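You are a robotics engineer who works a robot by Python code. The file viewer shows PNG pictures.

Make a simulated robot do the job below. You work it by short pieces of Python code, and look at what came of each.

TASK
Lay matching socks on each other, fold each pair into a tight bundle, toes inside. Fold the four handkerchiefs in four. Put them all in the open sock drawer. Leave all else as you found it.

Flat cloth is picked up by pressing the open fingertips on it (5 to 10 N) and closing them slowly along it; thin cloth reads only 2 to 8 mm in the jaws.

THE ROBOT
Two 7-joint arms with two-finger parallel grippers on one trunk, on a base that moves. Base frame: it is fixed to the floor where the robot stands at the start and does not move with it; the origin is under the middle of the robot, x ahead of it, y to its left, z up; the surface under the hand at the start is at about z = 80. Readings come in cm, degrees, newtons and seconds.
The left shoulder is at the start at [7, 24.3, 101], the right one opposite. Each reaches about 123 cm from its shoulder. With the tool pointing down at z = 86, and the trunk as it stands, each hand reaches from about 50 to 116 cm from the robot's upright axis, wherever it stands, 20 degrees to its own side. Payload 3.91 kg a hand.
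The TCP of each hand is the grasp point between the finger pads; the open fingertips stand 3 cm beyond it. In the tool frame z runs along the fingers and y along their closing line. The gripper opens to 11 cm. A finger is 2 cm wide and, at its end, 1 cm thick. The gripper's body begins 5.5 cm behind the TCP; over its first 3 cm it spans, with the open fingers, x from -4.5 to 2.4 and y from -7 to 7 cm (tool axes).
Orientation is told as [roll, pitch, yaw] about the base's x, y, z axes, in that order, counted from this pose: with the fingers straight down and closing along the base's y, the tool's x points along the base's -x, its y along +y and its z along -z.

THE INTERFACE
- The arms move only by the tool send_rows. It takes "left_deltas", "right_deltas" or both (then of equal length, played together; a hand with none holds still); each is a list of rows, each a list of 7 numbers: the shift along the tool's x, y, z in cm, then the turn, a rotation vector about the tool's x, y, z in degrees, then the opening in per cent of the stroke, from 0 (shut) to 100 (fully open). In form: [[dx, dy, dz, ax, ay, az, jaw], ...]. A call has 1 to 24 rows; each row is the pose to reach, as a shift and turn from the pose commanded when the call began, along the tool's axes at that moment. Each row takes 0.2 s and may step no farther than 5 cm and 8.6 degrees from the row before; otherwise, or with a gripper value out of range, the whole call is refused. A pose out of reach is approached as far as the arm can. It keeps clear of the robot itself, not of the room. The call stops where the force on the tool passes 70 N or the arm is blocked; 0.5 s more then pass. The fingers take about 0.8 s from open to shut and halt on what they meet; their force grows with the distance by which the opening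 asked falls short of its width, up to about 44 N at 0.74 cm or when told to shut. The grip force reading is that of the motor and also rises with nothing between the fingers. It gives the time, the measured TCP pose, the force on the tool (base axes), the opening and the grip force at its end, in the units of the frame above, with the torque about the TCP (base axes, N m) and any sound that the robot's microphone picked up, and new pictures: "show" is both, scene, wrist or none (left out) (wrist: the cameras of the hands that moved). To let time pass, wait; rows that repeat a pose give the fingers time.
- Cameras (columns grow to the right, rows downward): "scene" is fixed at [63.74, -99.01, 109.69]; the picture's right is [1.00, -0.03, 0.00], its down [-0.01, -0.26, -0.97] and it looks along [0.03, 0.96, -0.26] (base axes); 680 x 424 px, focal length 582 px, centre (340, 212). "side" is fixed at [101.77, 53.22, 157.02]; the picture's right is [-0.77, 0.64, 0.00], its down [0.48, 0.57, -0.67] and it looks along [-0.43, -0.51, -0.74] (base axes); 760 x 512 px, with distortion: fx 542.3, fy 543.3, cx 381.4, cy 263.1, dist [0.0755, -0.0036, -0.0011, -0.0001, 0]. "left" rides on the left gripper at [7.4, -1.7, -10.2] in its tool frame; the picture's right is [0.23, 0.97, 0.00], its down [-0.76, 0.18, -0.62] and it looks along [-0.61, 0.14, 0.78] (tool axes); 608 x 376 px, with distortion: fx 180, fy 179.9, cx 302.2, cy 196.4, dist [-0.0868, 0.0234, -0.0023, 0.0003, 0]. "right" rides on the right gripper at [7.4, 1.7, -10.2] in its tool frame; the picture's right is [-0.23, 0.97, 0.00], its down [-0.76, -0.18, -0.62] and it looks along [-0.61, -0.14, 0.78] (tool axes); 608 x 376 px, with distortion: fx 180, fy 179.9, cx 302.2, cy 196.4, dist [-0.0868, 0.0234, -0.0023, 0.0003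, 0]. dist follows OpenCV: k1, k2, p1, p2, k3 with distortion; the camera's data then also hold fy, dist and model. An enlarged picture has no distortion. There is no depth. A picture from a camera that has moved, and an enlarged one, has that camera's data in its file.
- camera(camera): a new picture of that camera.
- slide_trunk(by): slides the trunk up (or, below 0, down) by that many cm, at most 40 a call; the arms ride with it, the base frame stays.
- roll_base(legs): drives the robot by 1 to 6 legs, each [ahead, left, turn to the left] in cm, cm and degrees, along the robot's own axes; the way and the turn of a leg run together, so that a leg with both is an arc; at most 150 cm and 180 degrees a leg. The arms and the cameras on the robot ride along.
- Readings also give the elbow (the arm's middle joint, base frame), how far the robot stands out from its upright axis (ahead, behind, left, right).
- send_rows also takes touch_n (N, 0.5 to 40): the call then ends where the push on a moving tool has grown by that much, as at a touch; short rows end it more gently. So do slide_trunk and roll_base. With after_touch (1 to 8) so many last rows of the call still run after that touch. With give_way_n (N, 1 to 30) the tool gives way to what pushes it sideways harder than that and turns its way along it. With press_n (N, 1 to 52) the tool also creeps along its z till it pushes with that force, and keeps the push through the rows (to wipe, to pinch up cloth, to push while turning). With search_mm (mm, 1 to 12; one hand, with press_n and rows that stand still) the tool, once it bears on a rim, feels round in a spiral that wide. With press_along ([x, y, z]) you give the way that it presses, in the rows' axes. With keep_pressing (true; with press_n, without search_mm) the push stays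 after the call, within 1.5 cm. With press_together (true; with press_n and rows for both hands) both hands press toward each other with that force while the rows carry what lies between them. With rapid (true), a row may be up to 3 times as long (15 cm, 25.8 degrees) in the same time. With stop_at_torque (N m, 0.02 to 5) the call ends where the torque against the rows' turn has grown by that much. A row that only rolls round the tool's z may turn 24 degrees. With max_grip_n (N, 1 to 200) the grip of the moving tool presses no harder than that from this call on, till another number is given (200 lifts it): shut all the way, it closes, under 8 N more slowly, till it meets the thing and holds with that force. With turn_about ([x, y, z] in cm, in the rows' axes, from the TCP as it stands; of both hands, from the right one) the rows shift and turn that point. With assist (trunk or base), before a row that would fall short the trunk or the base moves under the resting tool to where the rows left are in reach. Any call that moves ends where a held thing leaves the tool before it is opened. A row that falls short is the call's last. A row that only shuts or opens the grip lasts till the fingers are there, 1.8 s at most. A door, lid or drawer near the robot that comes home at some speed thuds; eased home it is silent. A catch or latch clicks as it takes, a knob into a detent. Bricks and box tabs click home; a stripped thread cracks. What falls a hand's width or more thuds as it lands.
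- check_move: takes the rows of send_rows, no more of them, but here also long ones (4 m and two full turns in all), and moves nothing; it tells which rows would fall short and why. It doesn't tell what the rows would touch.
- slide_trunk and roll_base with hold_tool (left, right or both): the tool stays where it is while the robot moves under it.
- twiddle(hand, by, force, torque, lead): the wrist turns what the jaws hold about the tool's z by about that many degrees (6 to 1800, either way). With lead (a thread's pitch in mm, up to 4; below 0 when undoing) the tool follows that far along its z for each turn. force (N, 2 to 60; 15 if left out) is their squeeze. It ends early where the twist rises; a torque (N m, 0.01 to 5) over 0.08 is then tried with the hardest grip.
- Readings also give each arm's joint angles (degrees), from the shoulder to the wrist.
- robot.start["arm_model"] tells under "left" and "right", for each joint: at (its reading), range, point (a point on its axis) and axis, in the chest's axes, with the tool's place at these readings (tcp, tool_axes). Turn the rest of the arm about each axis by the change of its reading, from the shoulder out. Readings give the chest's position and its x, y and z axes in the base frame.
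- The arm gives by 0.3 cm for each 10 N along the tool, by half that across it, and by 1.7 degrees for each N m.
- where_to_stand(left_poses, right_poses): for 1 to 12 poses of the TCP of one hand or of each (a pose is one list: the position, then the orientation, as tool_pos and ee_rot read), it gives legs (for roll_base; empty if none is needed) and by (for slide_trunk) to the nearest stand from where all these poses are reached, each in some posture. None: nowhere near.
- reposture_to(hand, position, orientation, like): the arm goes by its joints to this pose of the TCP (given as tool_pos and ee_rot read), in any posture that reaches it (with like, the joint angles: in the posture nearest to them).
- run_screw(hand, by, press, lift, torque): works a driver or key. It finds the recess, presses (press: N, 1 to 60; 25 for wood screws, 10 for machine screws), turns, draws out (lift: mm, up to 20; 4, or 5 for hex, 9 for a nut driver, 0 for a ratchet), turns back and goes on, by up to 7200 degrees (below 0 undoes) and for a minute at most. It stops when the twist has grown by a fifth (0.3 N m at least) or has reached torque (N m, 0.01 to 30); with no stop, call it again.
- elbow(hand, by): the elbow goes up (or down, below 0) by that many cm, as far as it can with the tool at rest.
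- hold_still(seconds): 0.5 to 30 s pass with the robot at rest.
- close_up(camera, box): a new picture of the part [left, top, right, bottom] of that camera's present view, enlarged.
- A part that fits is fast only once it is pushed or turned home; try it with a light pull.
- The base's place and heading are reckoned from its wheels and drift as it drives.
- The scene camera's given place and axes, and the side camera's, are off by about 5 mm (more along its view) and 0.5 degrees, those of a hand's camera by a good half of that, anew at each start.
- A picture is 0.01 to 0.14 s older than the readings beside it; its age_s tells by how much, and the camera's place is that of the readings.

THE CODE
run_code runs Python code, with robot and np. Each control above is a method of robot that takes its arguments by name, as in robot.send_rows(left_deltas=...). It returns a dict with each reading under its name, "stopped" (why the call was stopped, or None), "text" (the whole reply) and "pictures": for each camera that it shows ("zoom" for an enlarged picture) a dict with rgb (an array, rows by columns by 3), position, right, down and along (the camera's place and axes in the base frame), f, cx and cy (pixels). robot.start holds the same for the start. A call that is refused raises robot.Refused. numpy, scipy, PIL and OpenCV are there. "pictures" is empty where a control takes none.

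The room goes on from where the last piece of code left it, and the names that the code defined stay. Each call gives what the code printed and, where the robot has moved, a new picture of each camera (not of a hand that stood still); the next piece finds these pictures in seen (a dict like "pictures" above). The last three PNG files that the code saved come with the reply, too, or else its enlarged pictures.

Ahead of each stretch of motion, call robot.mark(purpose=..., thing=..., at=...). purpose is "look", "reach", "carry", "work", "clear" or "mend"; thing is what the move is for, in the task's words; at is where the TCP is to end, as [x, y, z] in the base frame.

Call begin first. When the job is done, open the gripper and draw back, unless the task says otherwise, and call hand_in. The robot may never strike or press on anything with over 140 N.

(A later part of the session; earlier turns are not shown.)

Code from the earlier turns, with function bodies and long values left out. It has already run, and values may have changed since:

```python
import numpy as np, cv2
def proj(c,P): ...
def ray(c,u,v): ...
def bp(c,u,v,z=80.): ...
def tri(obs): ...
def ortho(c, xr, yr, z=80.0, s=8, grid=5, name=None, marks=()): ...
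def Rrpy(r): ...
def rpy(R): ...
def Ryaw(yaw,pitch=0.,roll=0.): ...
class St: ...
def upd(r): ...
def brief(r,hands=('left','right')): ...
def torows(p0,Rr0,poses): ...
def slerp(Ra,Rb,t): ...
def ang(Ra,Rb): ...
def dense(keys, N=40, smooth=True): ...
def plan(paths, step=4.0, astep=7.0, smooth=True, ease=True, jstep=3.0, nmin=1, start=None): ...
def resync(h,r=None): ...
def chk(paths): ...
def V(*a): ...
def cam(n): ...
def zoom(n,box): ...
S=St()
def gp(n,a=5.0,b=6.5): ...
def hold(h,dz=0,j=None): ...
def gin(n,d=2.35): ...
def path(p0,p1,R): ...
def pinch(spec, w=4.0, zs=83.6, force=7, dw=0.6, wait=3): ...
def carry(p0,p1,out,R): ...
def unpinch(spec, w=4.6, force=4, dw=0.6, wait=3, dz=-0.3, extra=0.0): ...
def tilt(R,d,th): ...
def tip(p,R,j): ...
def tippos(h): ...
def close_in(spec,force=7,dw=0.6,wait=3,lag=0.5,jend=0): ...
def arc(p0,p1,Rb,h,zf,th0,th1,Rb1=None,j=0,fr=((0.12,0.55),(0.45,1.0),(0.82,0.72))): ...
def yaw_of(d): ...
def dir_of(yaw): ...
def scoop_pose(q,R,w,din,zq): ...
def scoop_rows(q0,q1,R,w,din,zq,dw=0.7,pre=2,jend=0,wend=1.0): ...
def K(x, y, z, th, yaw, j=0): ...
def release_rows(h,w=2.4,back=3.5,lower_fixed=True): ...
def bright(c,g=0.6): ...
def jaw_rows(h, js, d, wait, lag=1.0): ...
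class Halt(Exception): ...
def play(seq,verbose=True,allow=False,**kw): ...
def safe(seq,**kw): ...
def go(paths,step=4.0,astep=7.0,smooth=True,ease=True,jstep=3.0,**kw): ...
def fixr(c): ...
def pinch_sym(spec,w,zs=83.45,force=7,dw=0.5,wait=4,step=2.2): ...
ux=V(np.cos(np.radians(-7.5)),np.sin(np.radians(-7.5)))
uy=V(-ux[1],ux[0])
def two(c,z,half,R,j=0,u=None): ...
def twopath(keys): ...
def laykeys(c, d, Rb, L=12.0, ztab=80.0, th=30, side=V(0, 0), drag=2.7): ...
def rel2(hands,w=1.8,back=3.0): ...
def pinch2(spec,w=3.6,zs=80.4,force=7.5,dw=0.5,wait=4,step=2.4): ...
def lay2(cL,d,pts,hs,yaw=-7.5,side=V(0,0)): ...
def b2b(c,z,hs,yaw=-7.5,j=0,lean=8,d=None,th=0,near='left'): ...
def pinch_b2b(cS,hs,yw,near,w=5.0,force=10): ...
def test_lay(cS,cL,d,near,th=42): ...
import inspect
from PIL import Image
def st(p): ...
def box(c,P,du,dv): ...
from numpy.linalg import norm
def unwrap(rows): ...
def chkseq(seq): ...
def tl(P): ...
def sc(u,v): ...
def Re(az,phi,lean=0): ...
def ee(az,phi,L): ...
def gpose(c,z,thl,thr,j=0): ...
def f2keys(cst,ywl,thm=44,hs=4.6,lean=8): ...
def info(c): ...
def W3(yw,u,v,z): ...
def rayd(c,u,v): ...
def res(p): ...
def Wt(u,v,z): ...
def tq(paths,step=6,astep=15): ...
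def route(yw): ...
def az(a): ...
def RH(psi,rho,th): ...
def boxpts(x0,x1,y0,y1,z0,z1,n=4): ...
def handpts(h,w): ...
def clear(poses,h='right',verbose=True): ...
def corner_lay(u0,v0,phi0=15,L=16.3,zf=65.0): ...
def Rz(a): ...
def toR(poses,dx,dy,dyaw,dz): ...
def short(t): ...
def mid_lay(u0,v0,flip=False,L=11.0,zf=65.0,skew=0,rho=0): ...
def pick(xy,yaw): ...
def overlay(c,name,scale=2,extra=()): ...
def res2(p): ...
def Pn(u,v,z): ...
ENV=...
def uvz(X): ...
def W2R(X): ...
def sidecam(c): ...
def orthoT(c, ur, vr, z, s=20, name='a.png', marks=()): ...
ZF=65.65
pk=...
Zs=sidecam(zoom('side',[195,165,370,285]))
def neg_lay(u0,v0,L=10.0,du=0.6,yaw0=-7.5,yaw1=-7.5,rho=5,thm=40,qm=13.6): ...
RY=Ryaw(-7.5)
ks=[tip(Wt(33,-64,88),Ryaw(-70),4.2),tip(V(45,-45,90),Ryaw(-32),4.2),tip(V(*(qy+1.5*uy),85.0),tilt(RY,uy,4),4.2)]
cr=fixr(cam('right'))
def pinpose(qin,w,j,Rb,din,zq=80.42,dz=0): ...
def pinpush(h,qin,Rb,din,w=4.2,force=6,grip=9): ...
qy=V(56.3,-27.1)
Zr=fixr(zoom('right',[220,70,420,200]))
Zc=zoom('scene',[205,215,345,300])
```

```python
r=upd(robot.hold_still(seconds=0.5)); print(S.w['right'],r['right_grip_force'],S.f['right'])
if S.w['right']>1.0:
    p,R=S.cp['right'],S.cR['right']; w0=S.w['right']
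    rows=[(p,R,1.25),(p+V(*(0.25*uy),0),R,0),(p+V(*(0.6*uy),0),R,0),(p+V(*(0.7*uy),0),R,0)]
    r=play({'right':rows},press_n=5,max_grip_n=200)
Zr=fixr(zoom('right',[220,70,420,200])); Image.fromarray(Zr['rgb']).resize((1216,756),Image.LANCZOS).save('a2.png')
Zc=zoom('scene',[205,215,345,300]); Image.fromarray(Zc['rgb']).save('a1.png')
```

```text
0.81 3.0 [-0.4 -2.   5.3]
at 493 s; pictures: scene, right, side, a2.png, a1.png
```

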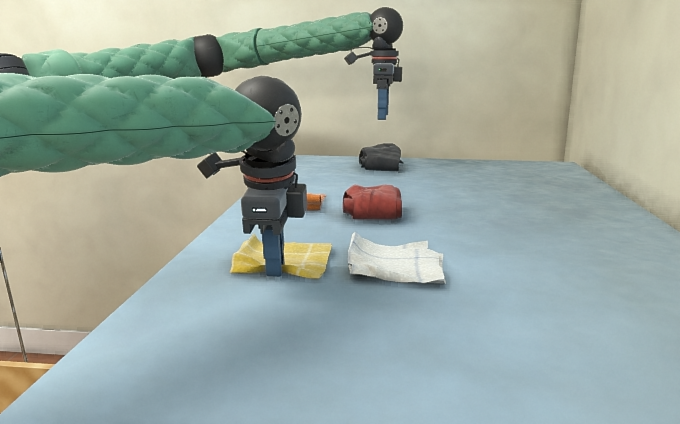

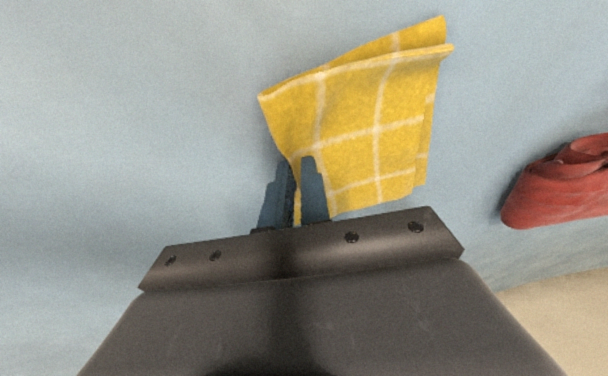

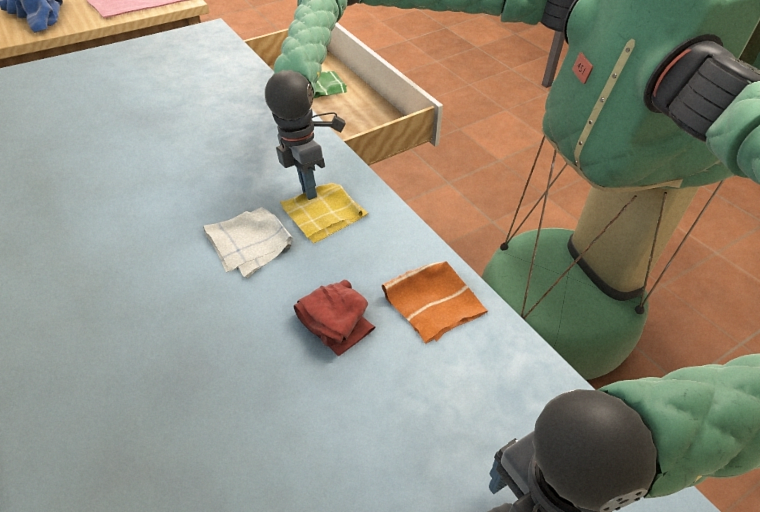

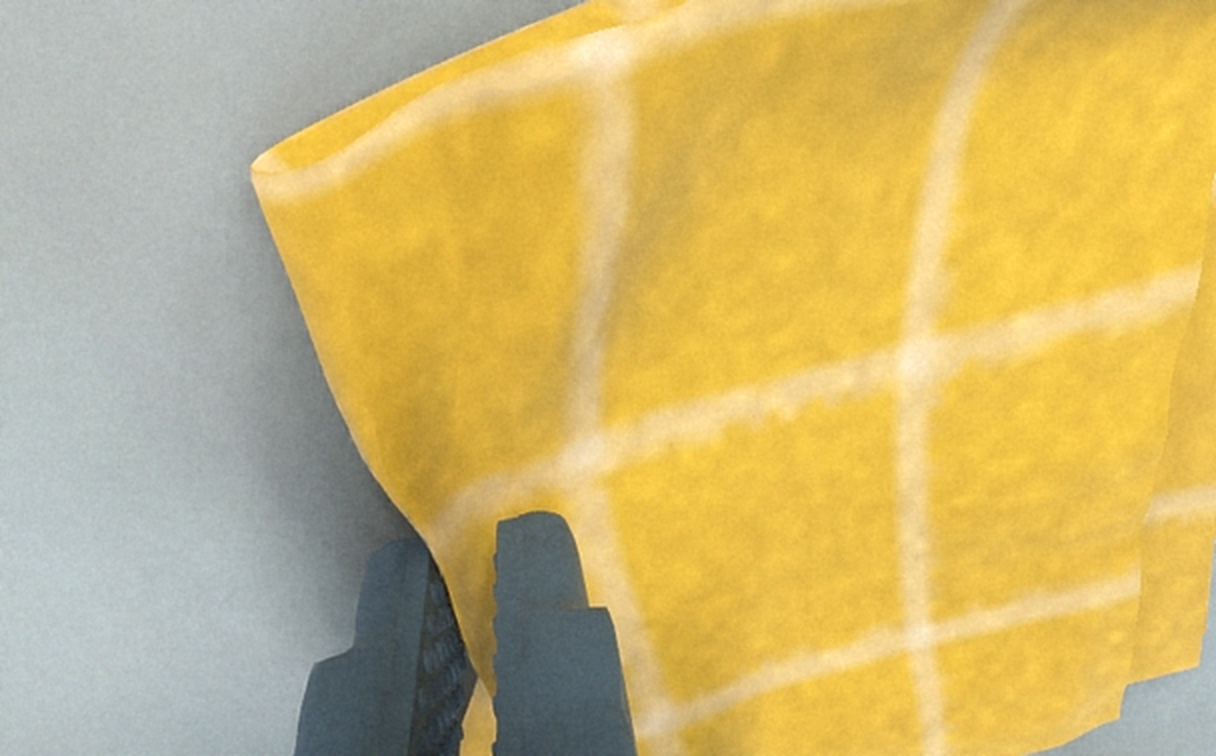

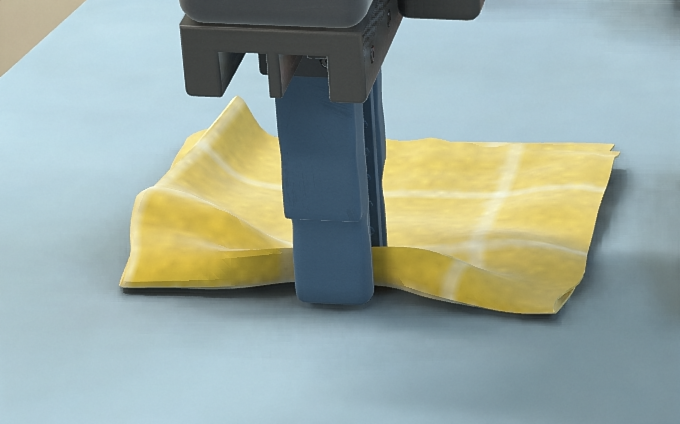

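```python
r=play({'right':[hold('right',j=0)]*2},max_grip_n=200)
t0=tippos('right')
if S.w['right']>0.2:
    robot.mark(purpose='carry',thing='yellow handkerchief',at=[55,-32,99])
    go({'right':[tip(t0+V(0,0.6,3),tilt(RY,uy,10),0),tip(t0+V(0.3,2.6,9.5),tilt(RY,uy,4),0),tip(t0+V(0,1.5,15),RY,0),tip(V(54,-33,97),RY,0)]},step=3.2)
Zr=fixr(zoom('right',[220,70,400,200])); Image.fromarray(Zr['rgb']).save('a2.png')
csn=cam('scene'); Zc=zoom('scene',box(csn,tippos('right')-V(0,0,5),130,82)); Image.fromarray(Zc['rgb']).save('a1.png')
cs=sidecam(cam('side')); Zs=sidecam(zoom('side',box(cs,tippos('right')-V(0,0,5),66,44))); Image.fromarray(Zs['rgb']).save('a3.png')
```

```text
t=494.4 stop=None
  R p=[56.65, -24.25, 83.55] rot=[10.2, 0.2, -7.2] F=[1.0, 0.6, 9.1] w=0.31 g=43.8
  right joints allow a turn about the tool's z of: [320.0, -40.0]
t=496.8 stop=None
  R p=[54.08, -33.09, 99.91] rot=[0.1, 0.1, -7.6] F=[0.6, 0.0, -0.4] w=0.2 g=43.9
  right joints allow a turn about the tool's z of: [320.0, -40.0]
at 498 s; pictures: scene, right, side, a2.png, a1.png, a3.png
```

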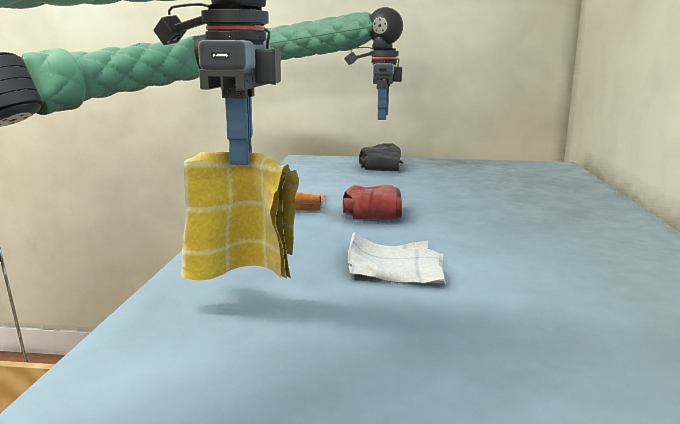

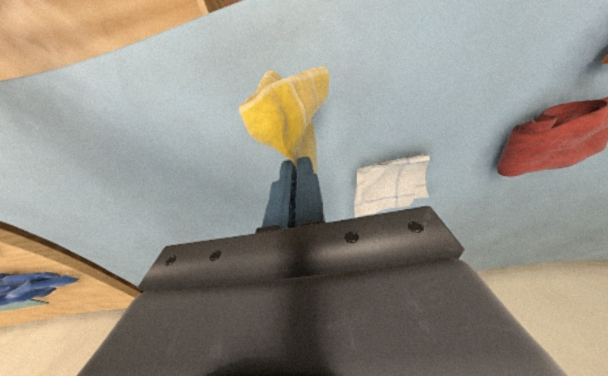

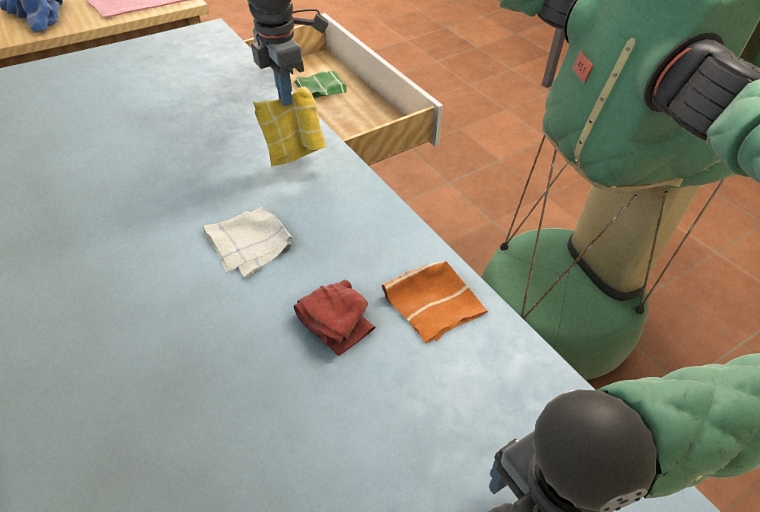

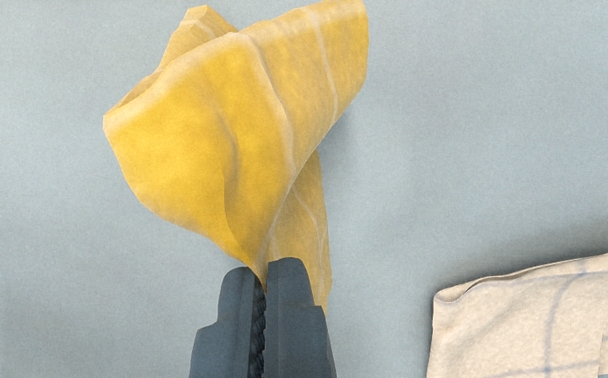

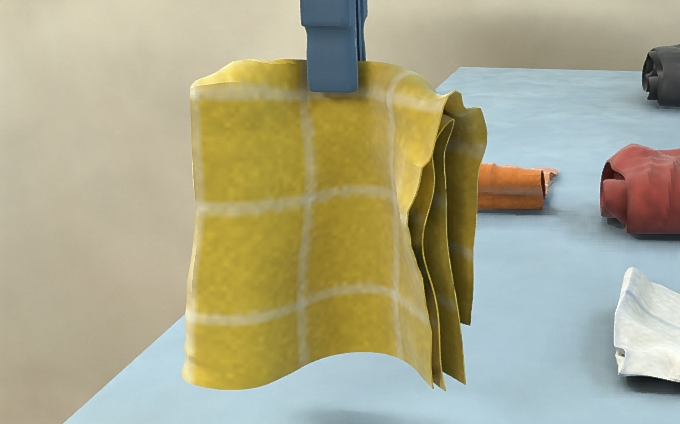

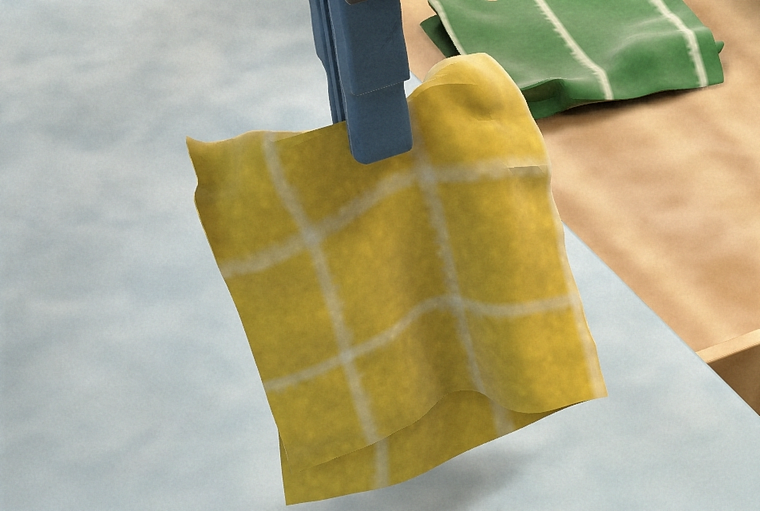

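```python
def lay_v(u0,u1,v0,prof,yaw0=-7.5,yaw1=-12,rho=5,thm=36,sg=-1):
    ks=[]; qm=prof[-1][0]
    for q,h,f in prof:
        R=Ryaw(yaw0+(yaw1-yaw0)*f)
        if rho and f: R=tilt(R,ux,rho*f)
        if f: R=tilt(R,-sg*uy,thm*f)
        ks.append(tip(Wt(u0+(u1-u0)*max(0,q-3)/(qm-3),v0+sg*q,ZF+h),R,0))
    return ks
prof=[(-0.5,26,0),(-0.5,18,0),(0,13.4,0),(3.6,11.9,0.03),(7.6,10.0,0.12),(11.6,7.6,0.35),(15.4,5.2,0.62),(18.6,3.1,0.85),(21,1.5,1)]
ks=[tip(Wt(46,-40,97),RY,0)]+lay_v(35.6,37.0,-45.8,prof)
clear(plan({'right':ks},3,7)['right'])
robot.mark(purpose='carry',thing='yellow handkerchief',at=list(np.round(ks[-1][0],1)))
go({'right':ks},step=2.9,astep=7)
Zs=sidecam(zoom('side',[290,60,420,160])); Image.fromarray(Zs['rgb']).save('a1.png')
Zr=fixr(zoom('right',[220,50,460,230])); Image.fromarray(Zr['rgb']).resize((1216,756),Image.LANCZOS).save('a2.png')
```

```text
{'table': (2.4, 'body', 24), 'front': (13.6, 'cam', 24), 'near': (11.0, 'fing', 15), 'far': (13.1, 'ball', 24), 'floor': (2.9, 'fing', 24)}
t=506.8 stop=None
  R p=[27.28, -72.91, 69.84] rot=[36.3, -1.5, -14.3] F=[0.5, 0.6, -0.7] w=0.2 g=44.7
  right joints allow a turn about the tool's z of: [350.0, 0.0] | the right forearm leant on something, up to 20 N
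at 507 s; pictures: scene, right, side, a1.png, a2.png
```

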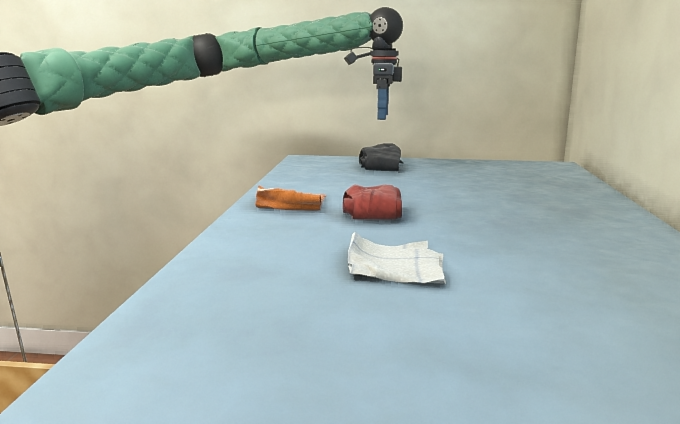

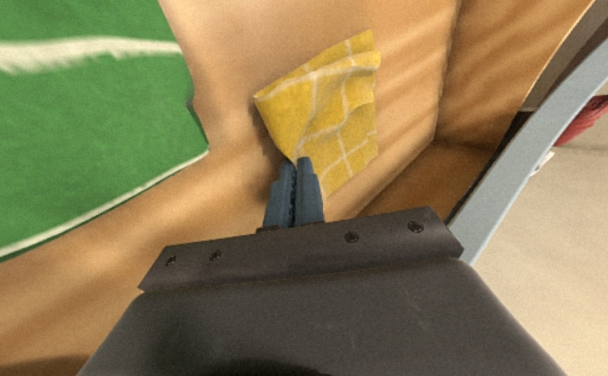

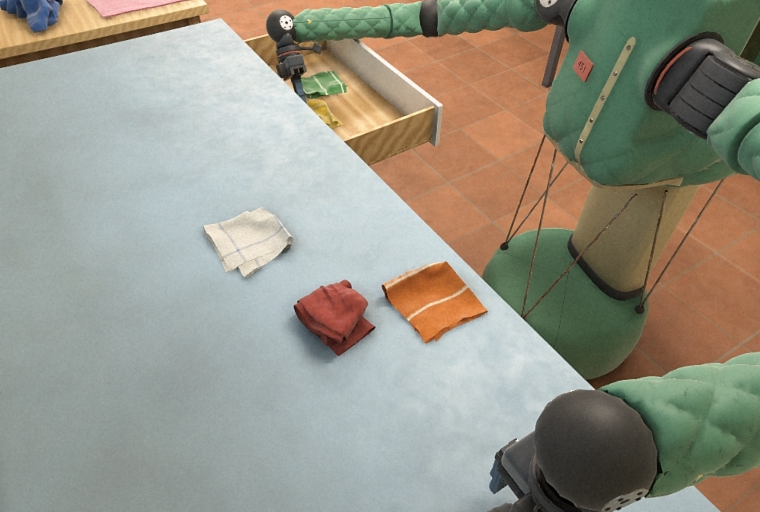

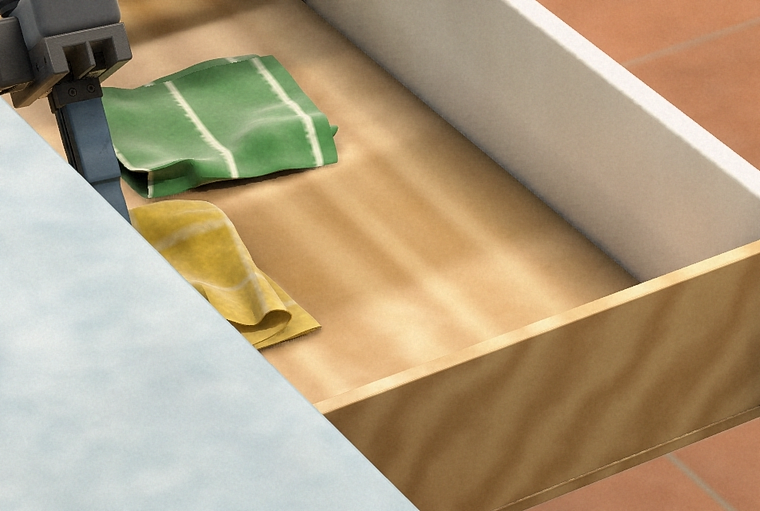

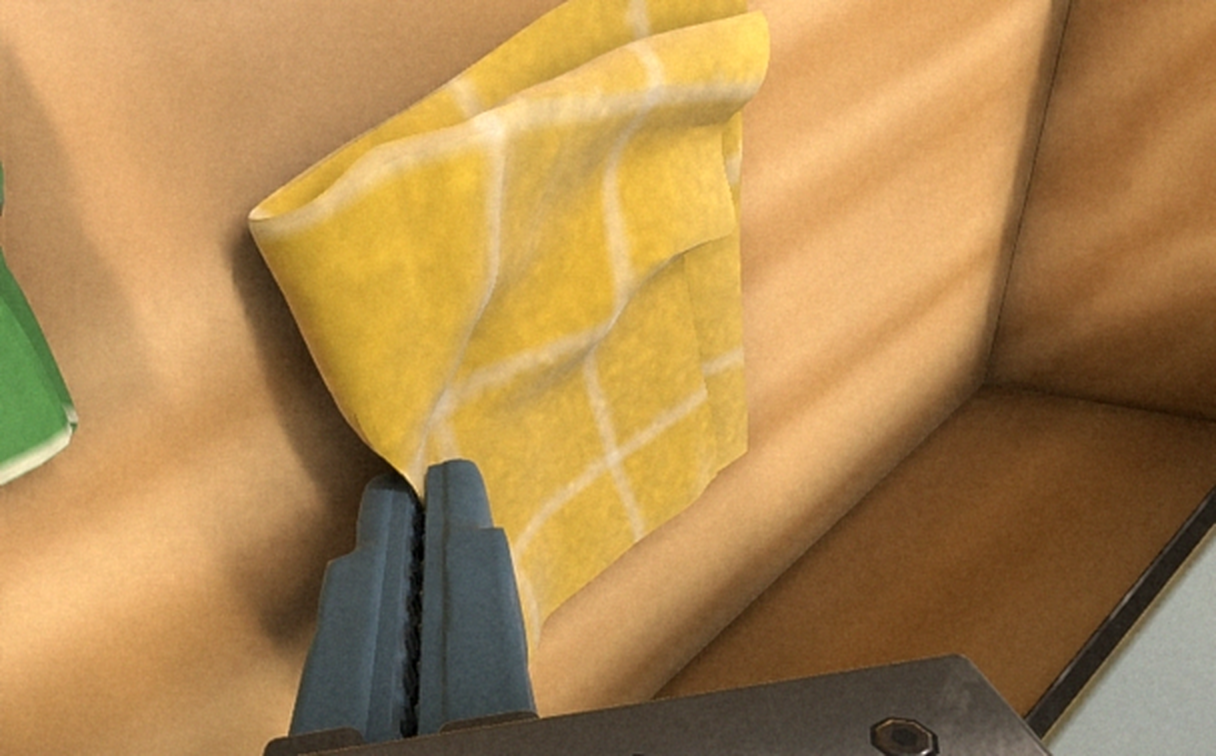

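```python
r=upd(robot.hold_still(seconds=0.5)); print(r['text'])
def forearm_clear(el,wr,rad=5.5):
    out={}
    Q=np.array([uvz(el*(1-f)+wr*f) for f in np.linspace(0,1,30)])
    for en,b in ENV.items():
        b=np.array(b,float); dd=np.maximum(b[:,0]-Q,Q-b[:,1]); ds=norm(np.maximum(dd,0),axis=1); i=ds.argmin(); out[en]=(round(float(ds[i]),1),Q[i].tolist())
    return out
el=np.array(r['right_elbow']); wr=S.p['right']-19*S.R['right'][:,2]
print(uvz(el),uvz(wr)); print(forearm_clear(el,wr))
Zs=sidecam(zoom('side',[250,0,560,150])); Image.fromarray(Zs['rgb']).save('a1.png')
```

```text
t: 507.3
left_tool_pos: [77.03, 50.21, 95.83]
left_ee_rot: [-0.2, 0.1, -7.8]
left_force: [-0.1, -0.4, 0.4]
left_mean force: [-0.16, -0.53, 0.36]
left_ft_torque: [0.06, -0.01, 0.0]
left_width: 10.52
left_grip_force: 0.1
left_joint angles: [113.3, 72.6, -105.6, 76.0, 95.1, -97.9, 14.4]
left_elbow: [29.3, 65.5, 108.0]
right_tool_pos: [27.28, -72.93, 69.85]
right_ee_rot: [36.2, -1.5, -14.3]
right_force: [0.5, 0.8, -0.4]
right_mean force: [0.64, 0.82, -0.45]
right_ft_torque: [-0.08, 0.05, 0.05]
right_width: 0.2
right_grip_force: 43.5
right_joint angles: [22.0, 62.2, -14.3, 91.7, -79.4, 94.7, -172.6]
right_elbow: [-24.3, -70.9, 78.4]
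the right forearm leant on something, up to 28 N
trunk travel left (down, up): [-45.6, 48.4]
robot x, y, heading: [-19.66, 3.5, -19.6]
stands out: [80.0, 27.0, 84.0, 80.0]
chest position: [-18.86, 3.34, 101.14]
chest axes: [[0.9433, -0.3318, -0.0058], [0.3318, 0.9433, -0.0019], [0.0061, -0.0002, 1.0]]
[-14.8 -73.5  78.4] [ 34.8 -79.8  85.2]
{'table': (10.3, [34.8, -79.8, 85.2]), 'front': (5.6, [10.9, -76.8, 81.9]), 'near': (41.1, [5.7, -76.1, 81.2]), 'far': (19.1, [34.8, -79.8, 85.2]), 'floor': (16.2, [7.4, -76.3, 81.4])}
at 507 s; pictures: scene, side, a1.png
```

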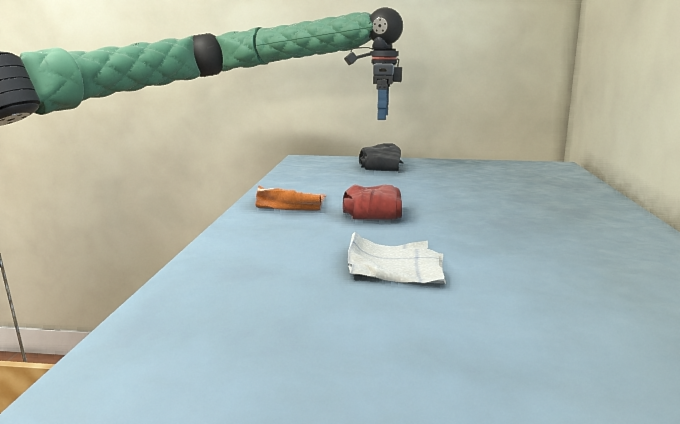

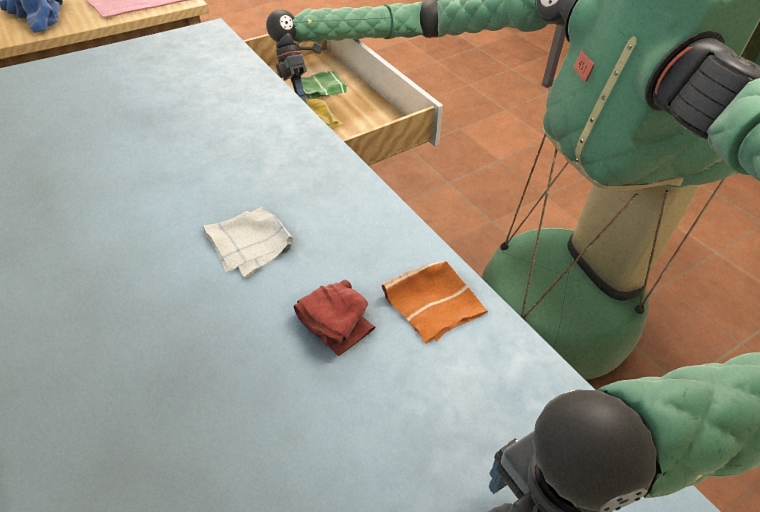

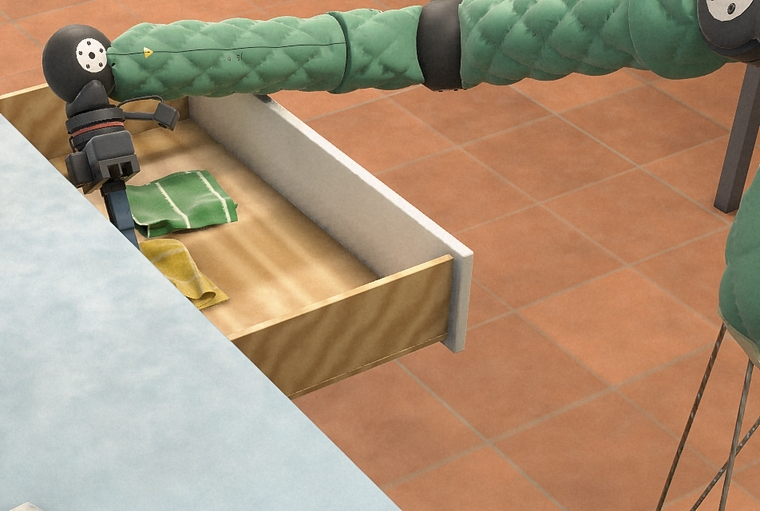

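```python
robot.mark(purpose='mend',thing='yellow handkerchief',at=list(np.round(Wt(35,-64,82),1)))
Rc=S.cR['right']; t0=S.cp['right']+3*Rc[:,2]; yup=Rc[:,1]
Ra=tilt(tilt(Ryaw(-14),ux,5),uy,31)
rows=[tip(t0+0.5*yup+V(0,0,0.5),Ra,1.8),tip(t0+0.6*yup+V(0,0,0.7),Ra,1.8),tip(t0+0.6*yup-2.2*Ra[:,2]+V(0,0,0.7),tilt(Ryaw(-17),uy,26),1.8),
      tip(t0+V(-0.5,-1,6),tilt(Ryaw(-22),uy,20),1.8),tip(t0+V(-1,0,9.5),tilt(Ryaw(-27),uy,14),1.8),tip(t0+V(-1,1.5,12),tilt(Ryaw(-33),uy,8),1.8),tip(t0+V(-1,3,13),tilt(Ryaw(-39),uy,3),1.8)]
r=safe({'right':rows})
print(r['right_elbow'],S.q['right'])
if r['right_elbow'][2]<100:
    r=upd(robot.elbow(hand='right',by=min(30,108-r['right_elbow'][2]))); print(r['right_elbow'],S.q['right'],r['stopped'],[l for l in r['text'].split('\n') if 'leant' in l])
cr=fixr(cam('right')); orthoT(cr,(10,52),(-88,-36),ZF+0.5,18,'a2.png')
Zr=fixr(zoom('right',[220,70,440,230])); Image.fromarray(Zr['rgb']).resize((1216,756),Image.LANCZOS).save('a3.png')
Zs=sidecam(zoom('side',[290,60,420,160])); Image.fromarray(Zs['rgb']).save('a1.png')
```

```text
t=509.8 stop=None
  R p=[26.86, -68.18, 83.07] rot=[2.7, 1.8, -39.2] F=[0.5, 0.2, -0.1] w=1.8 g=0.0
  right joints allow a turn about the tool's z of: [300.0, -40.0] | the right forearm leant on something, up to 29 N
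[-21.9, -74.7, 89.0] [45.3, 70.2, -34.1, 108.9, -96.3, 105.1, -128.9]
[-23.4, -75.6, 107.3] [117.9, 75.6, -121.1, 108.9, -82.0, 82.7, -129.2] None []
at 514 s; pictures: scene, right, side, a2.png, a3.png, a1.png
```

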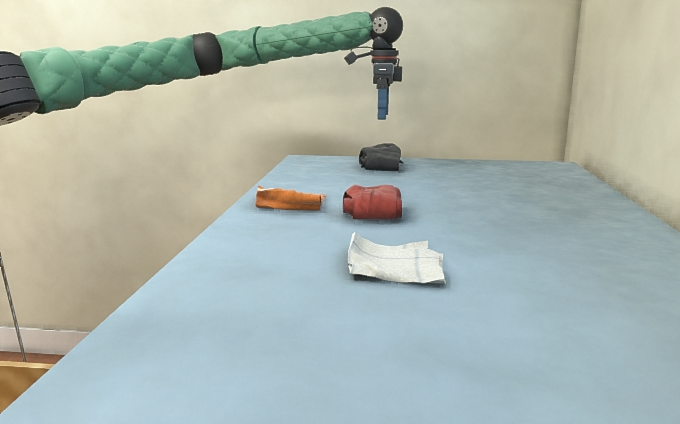

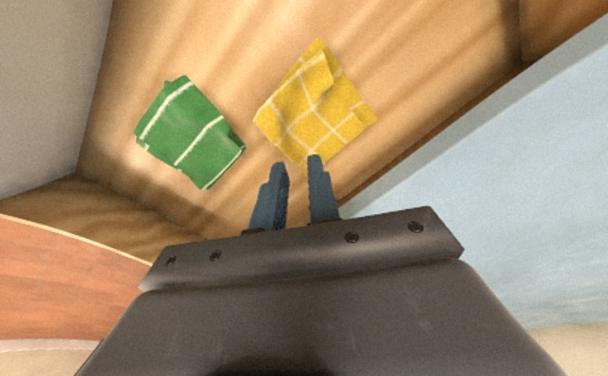

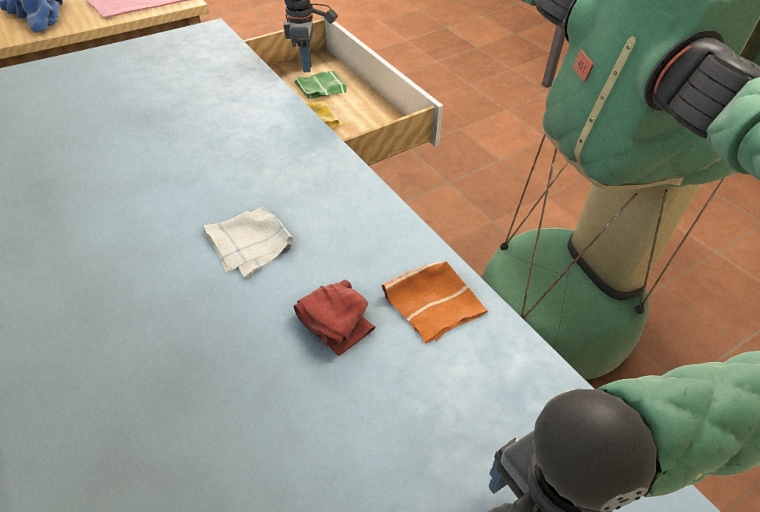

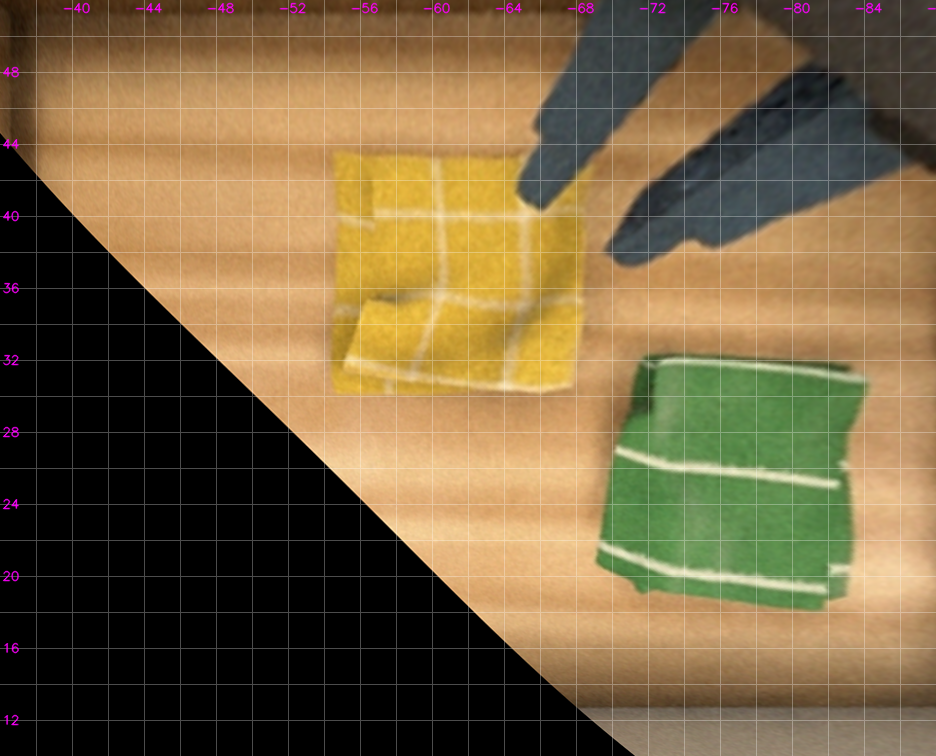

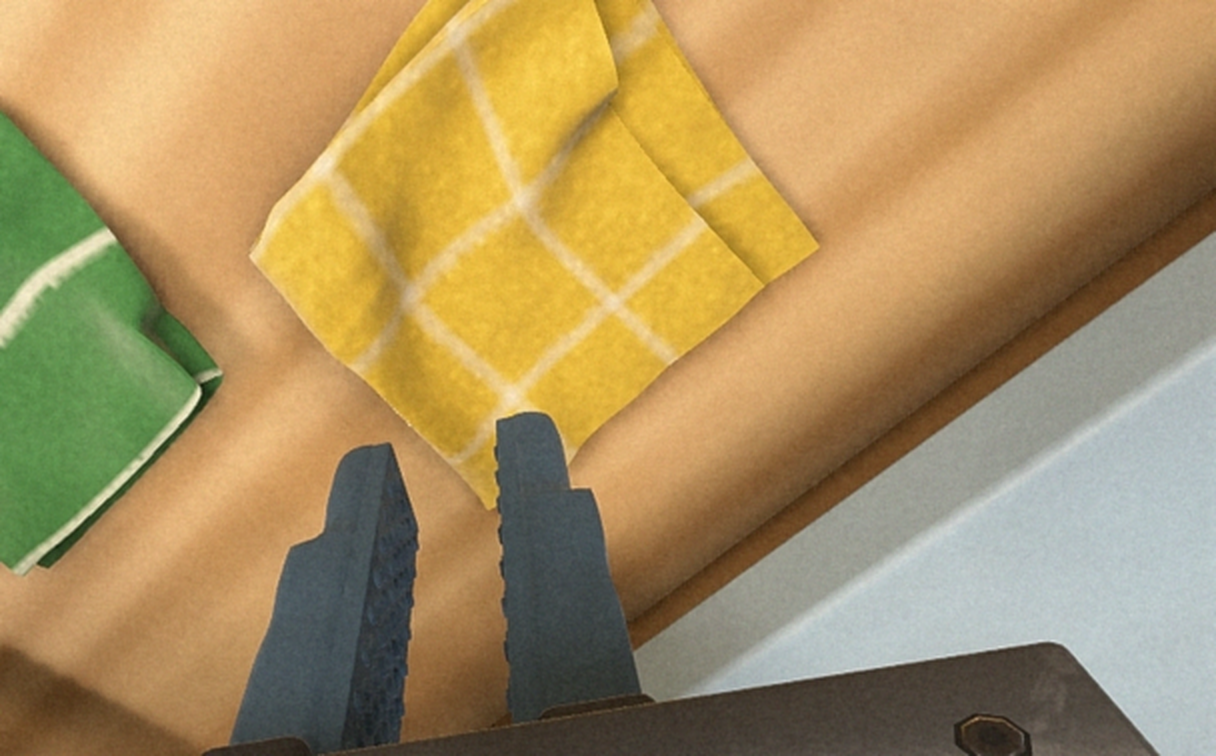

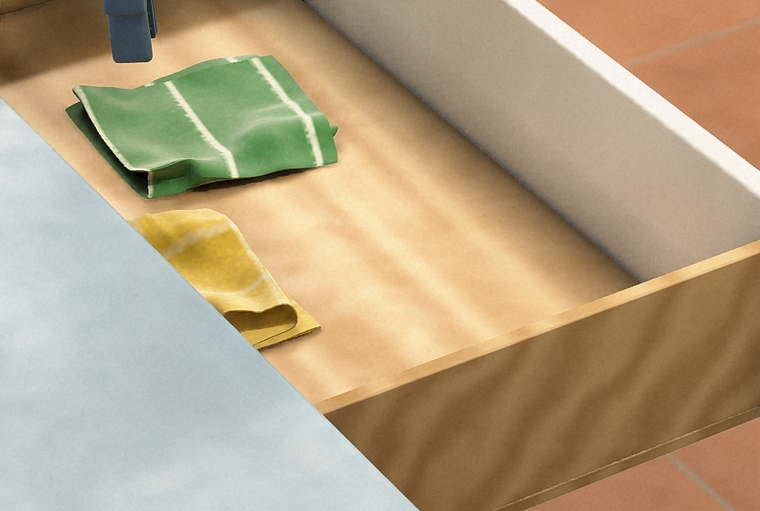

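```python
Zs=sidecam(zoom('side',[372,250,502,352])); Image.fromarray(Zs['rgb']).resize((1140,766),Image.LANCZOS).save('a1.png')
ortho(Zs,(44,70),(0,26),z=80.4,s=26,grid=2,name='a2.png')
Zc=zoom('scene',[245,170,335,226]); Image.fromarray(Zc['rgb']).resize((1020,636),Image.LANCZOS).save('a3.png')
def RO2(th,rho=25,yaw=-187.5): 
    R=tilt(Ryaw(yaw),ux,rho); return tilt(R,uy,th) if th else R
prof=[(-0.3,26,0),(-0.3,18,0),(0,12.4,0),(3.4,10.9,0.05),(7,8.3,0.3),(11,4.8,0.7),(14.6,1.6,1)]
ks=[tip(Wt(35.8+0.8*max(0,q-3)/11.6,-38.4-q,ZF+h),RO2(27*f),0) for q,h,f in prof]
clear(plan({'right':ks},3,7)['right'][-14:])
print(tq({'right':[tip(V(45,-30,95),RO2(0,10,-110),4),tip(V(56,7,88),RO2(0),4),tip(V(56,7,81),RO2(0),4),tip(V(55,5,97),RO2(0),0),tip(V(40,-30,97),RO2(0),0)]+ks},4,10))
```

```text
{'table': (2.9, 'cam', 13), 'front': (11.1, 'ball', 13), 'near': (4.7, 'fing', 6), 'far': (29.5, 'ball', 13), 'floor': (2.8, 'fing', 13)}
(True, '')
at 514 s; pictures: scene, side, a1.png, a2.png, a3.png
```

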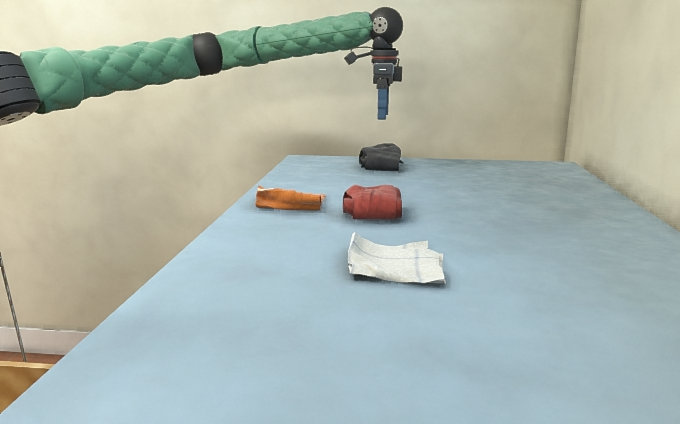

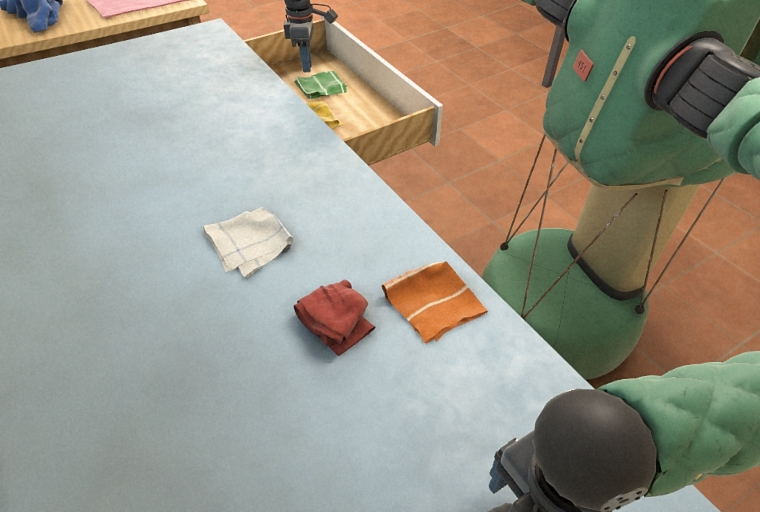

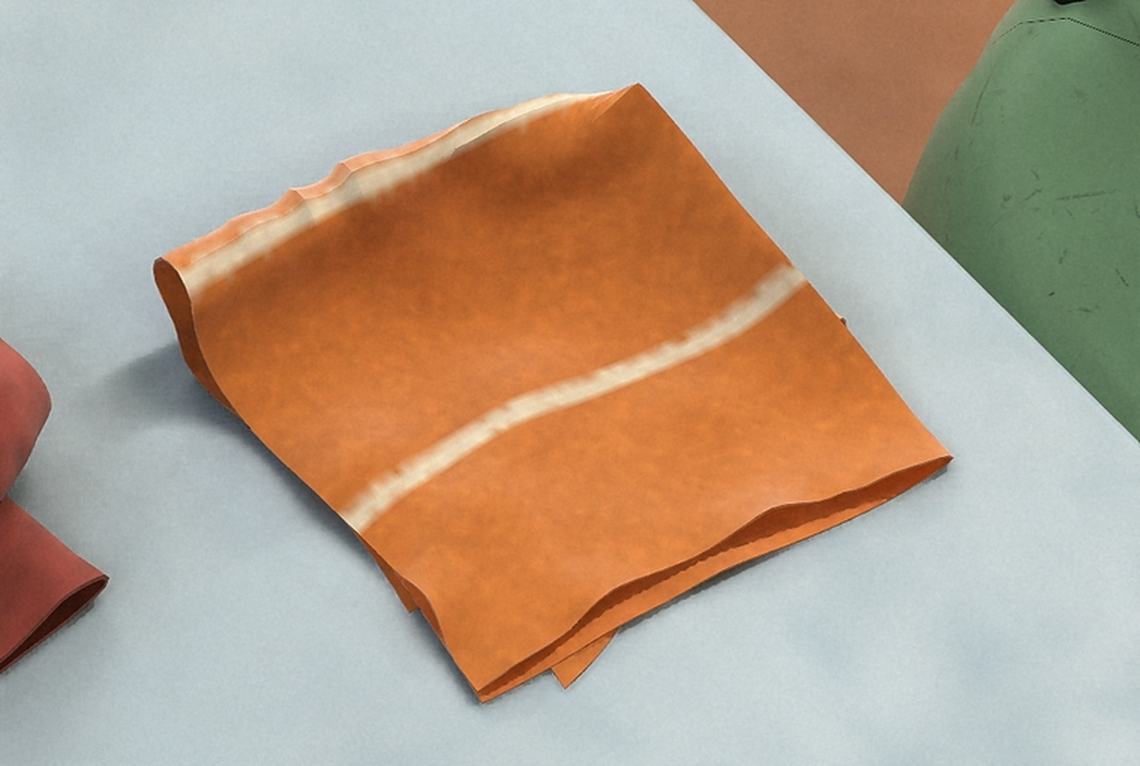

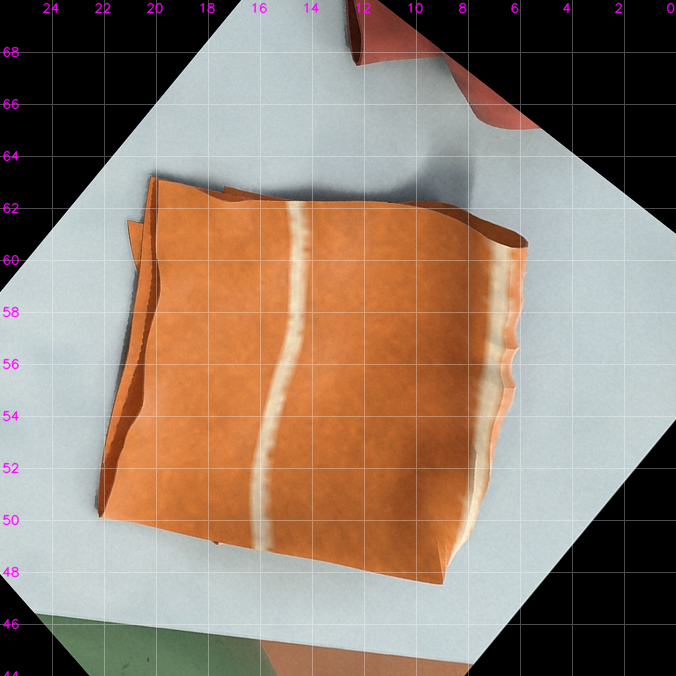

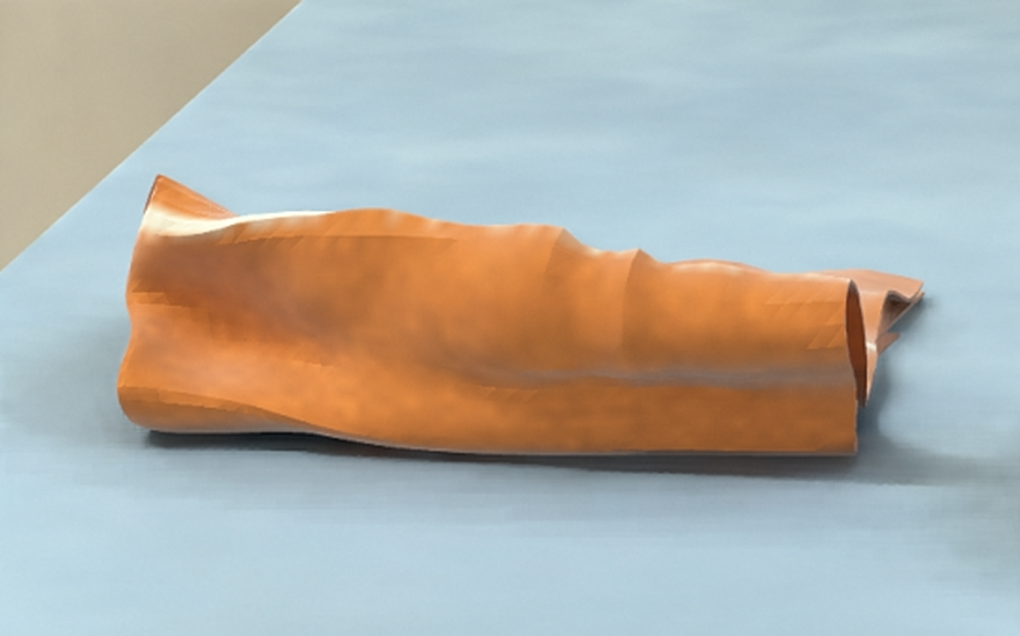

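```python
qo=V(56.3,8.7)
robot.mark(purpose='reach',thing='orange handkerchief',at=[55,8.2,83.7])
RO_=RO2(0)
ks=[tip(Wt(35,-56,88),Ryaw(-65),3),tip(V(42,-33,94),RO2(0,8,-115),3.5),tip(V(52,-6,93),RO2(0,20,-165),3.6),tip(V(*(qo-0.4*uy-1.5*ux),87),RO_,3.6)]
clear(plan({'right':ks},3,8)['right'])
r=go({'right':ks},step=4.6,astep=8.3); print(r['right_elbow'],S.q['right'])
Zr=fixr(zoom('right',[220,70,420,210])); Image.fromarray(Zr['rgb']).resize((1216,756),Image.LANCZOS).save('a2.png')
cr=fixr(cam('right')); ortho(cr,(44,70),(0,26),z=83.5,s=26,grid=2,name='a3.png',marks=[qo]);
```

```text
{'table': (7.2, 'fing', 0), 'front': (21.7, 'body', 0), 'near': (20.3, 'fing', 10), 'far': (27.7, 'body', 0), 'floor': (18.7, 'fing', 0)}
t=519.3 stop=None
  R p=[53.66, 8.65, 89.84] rot=[0.1, 24.8, 172.6] F=[1.0, 1.2, 0.4] w=3.61 g=0.0
  right joints allow a turn about the tool's z of: [80.0, -260.0]
[24.1, -30.6, 129.91] [124.2, -3.5, -115.8, 99.5, -85.4, 57.6, 89.3]
at 519 s; pictures: scene, right, side, a2.png, a3.png
```

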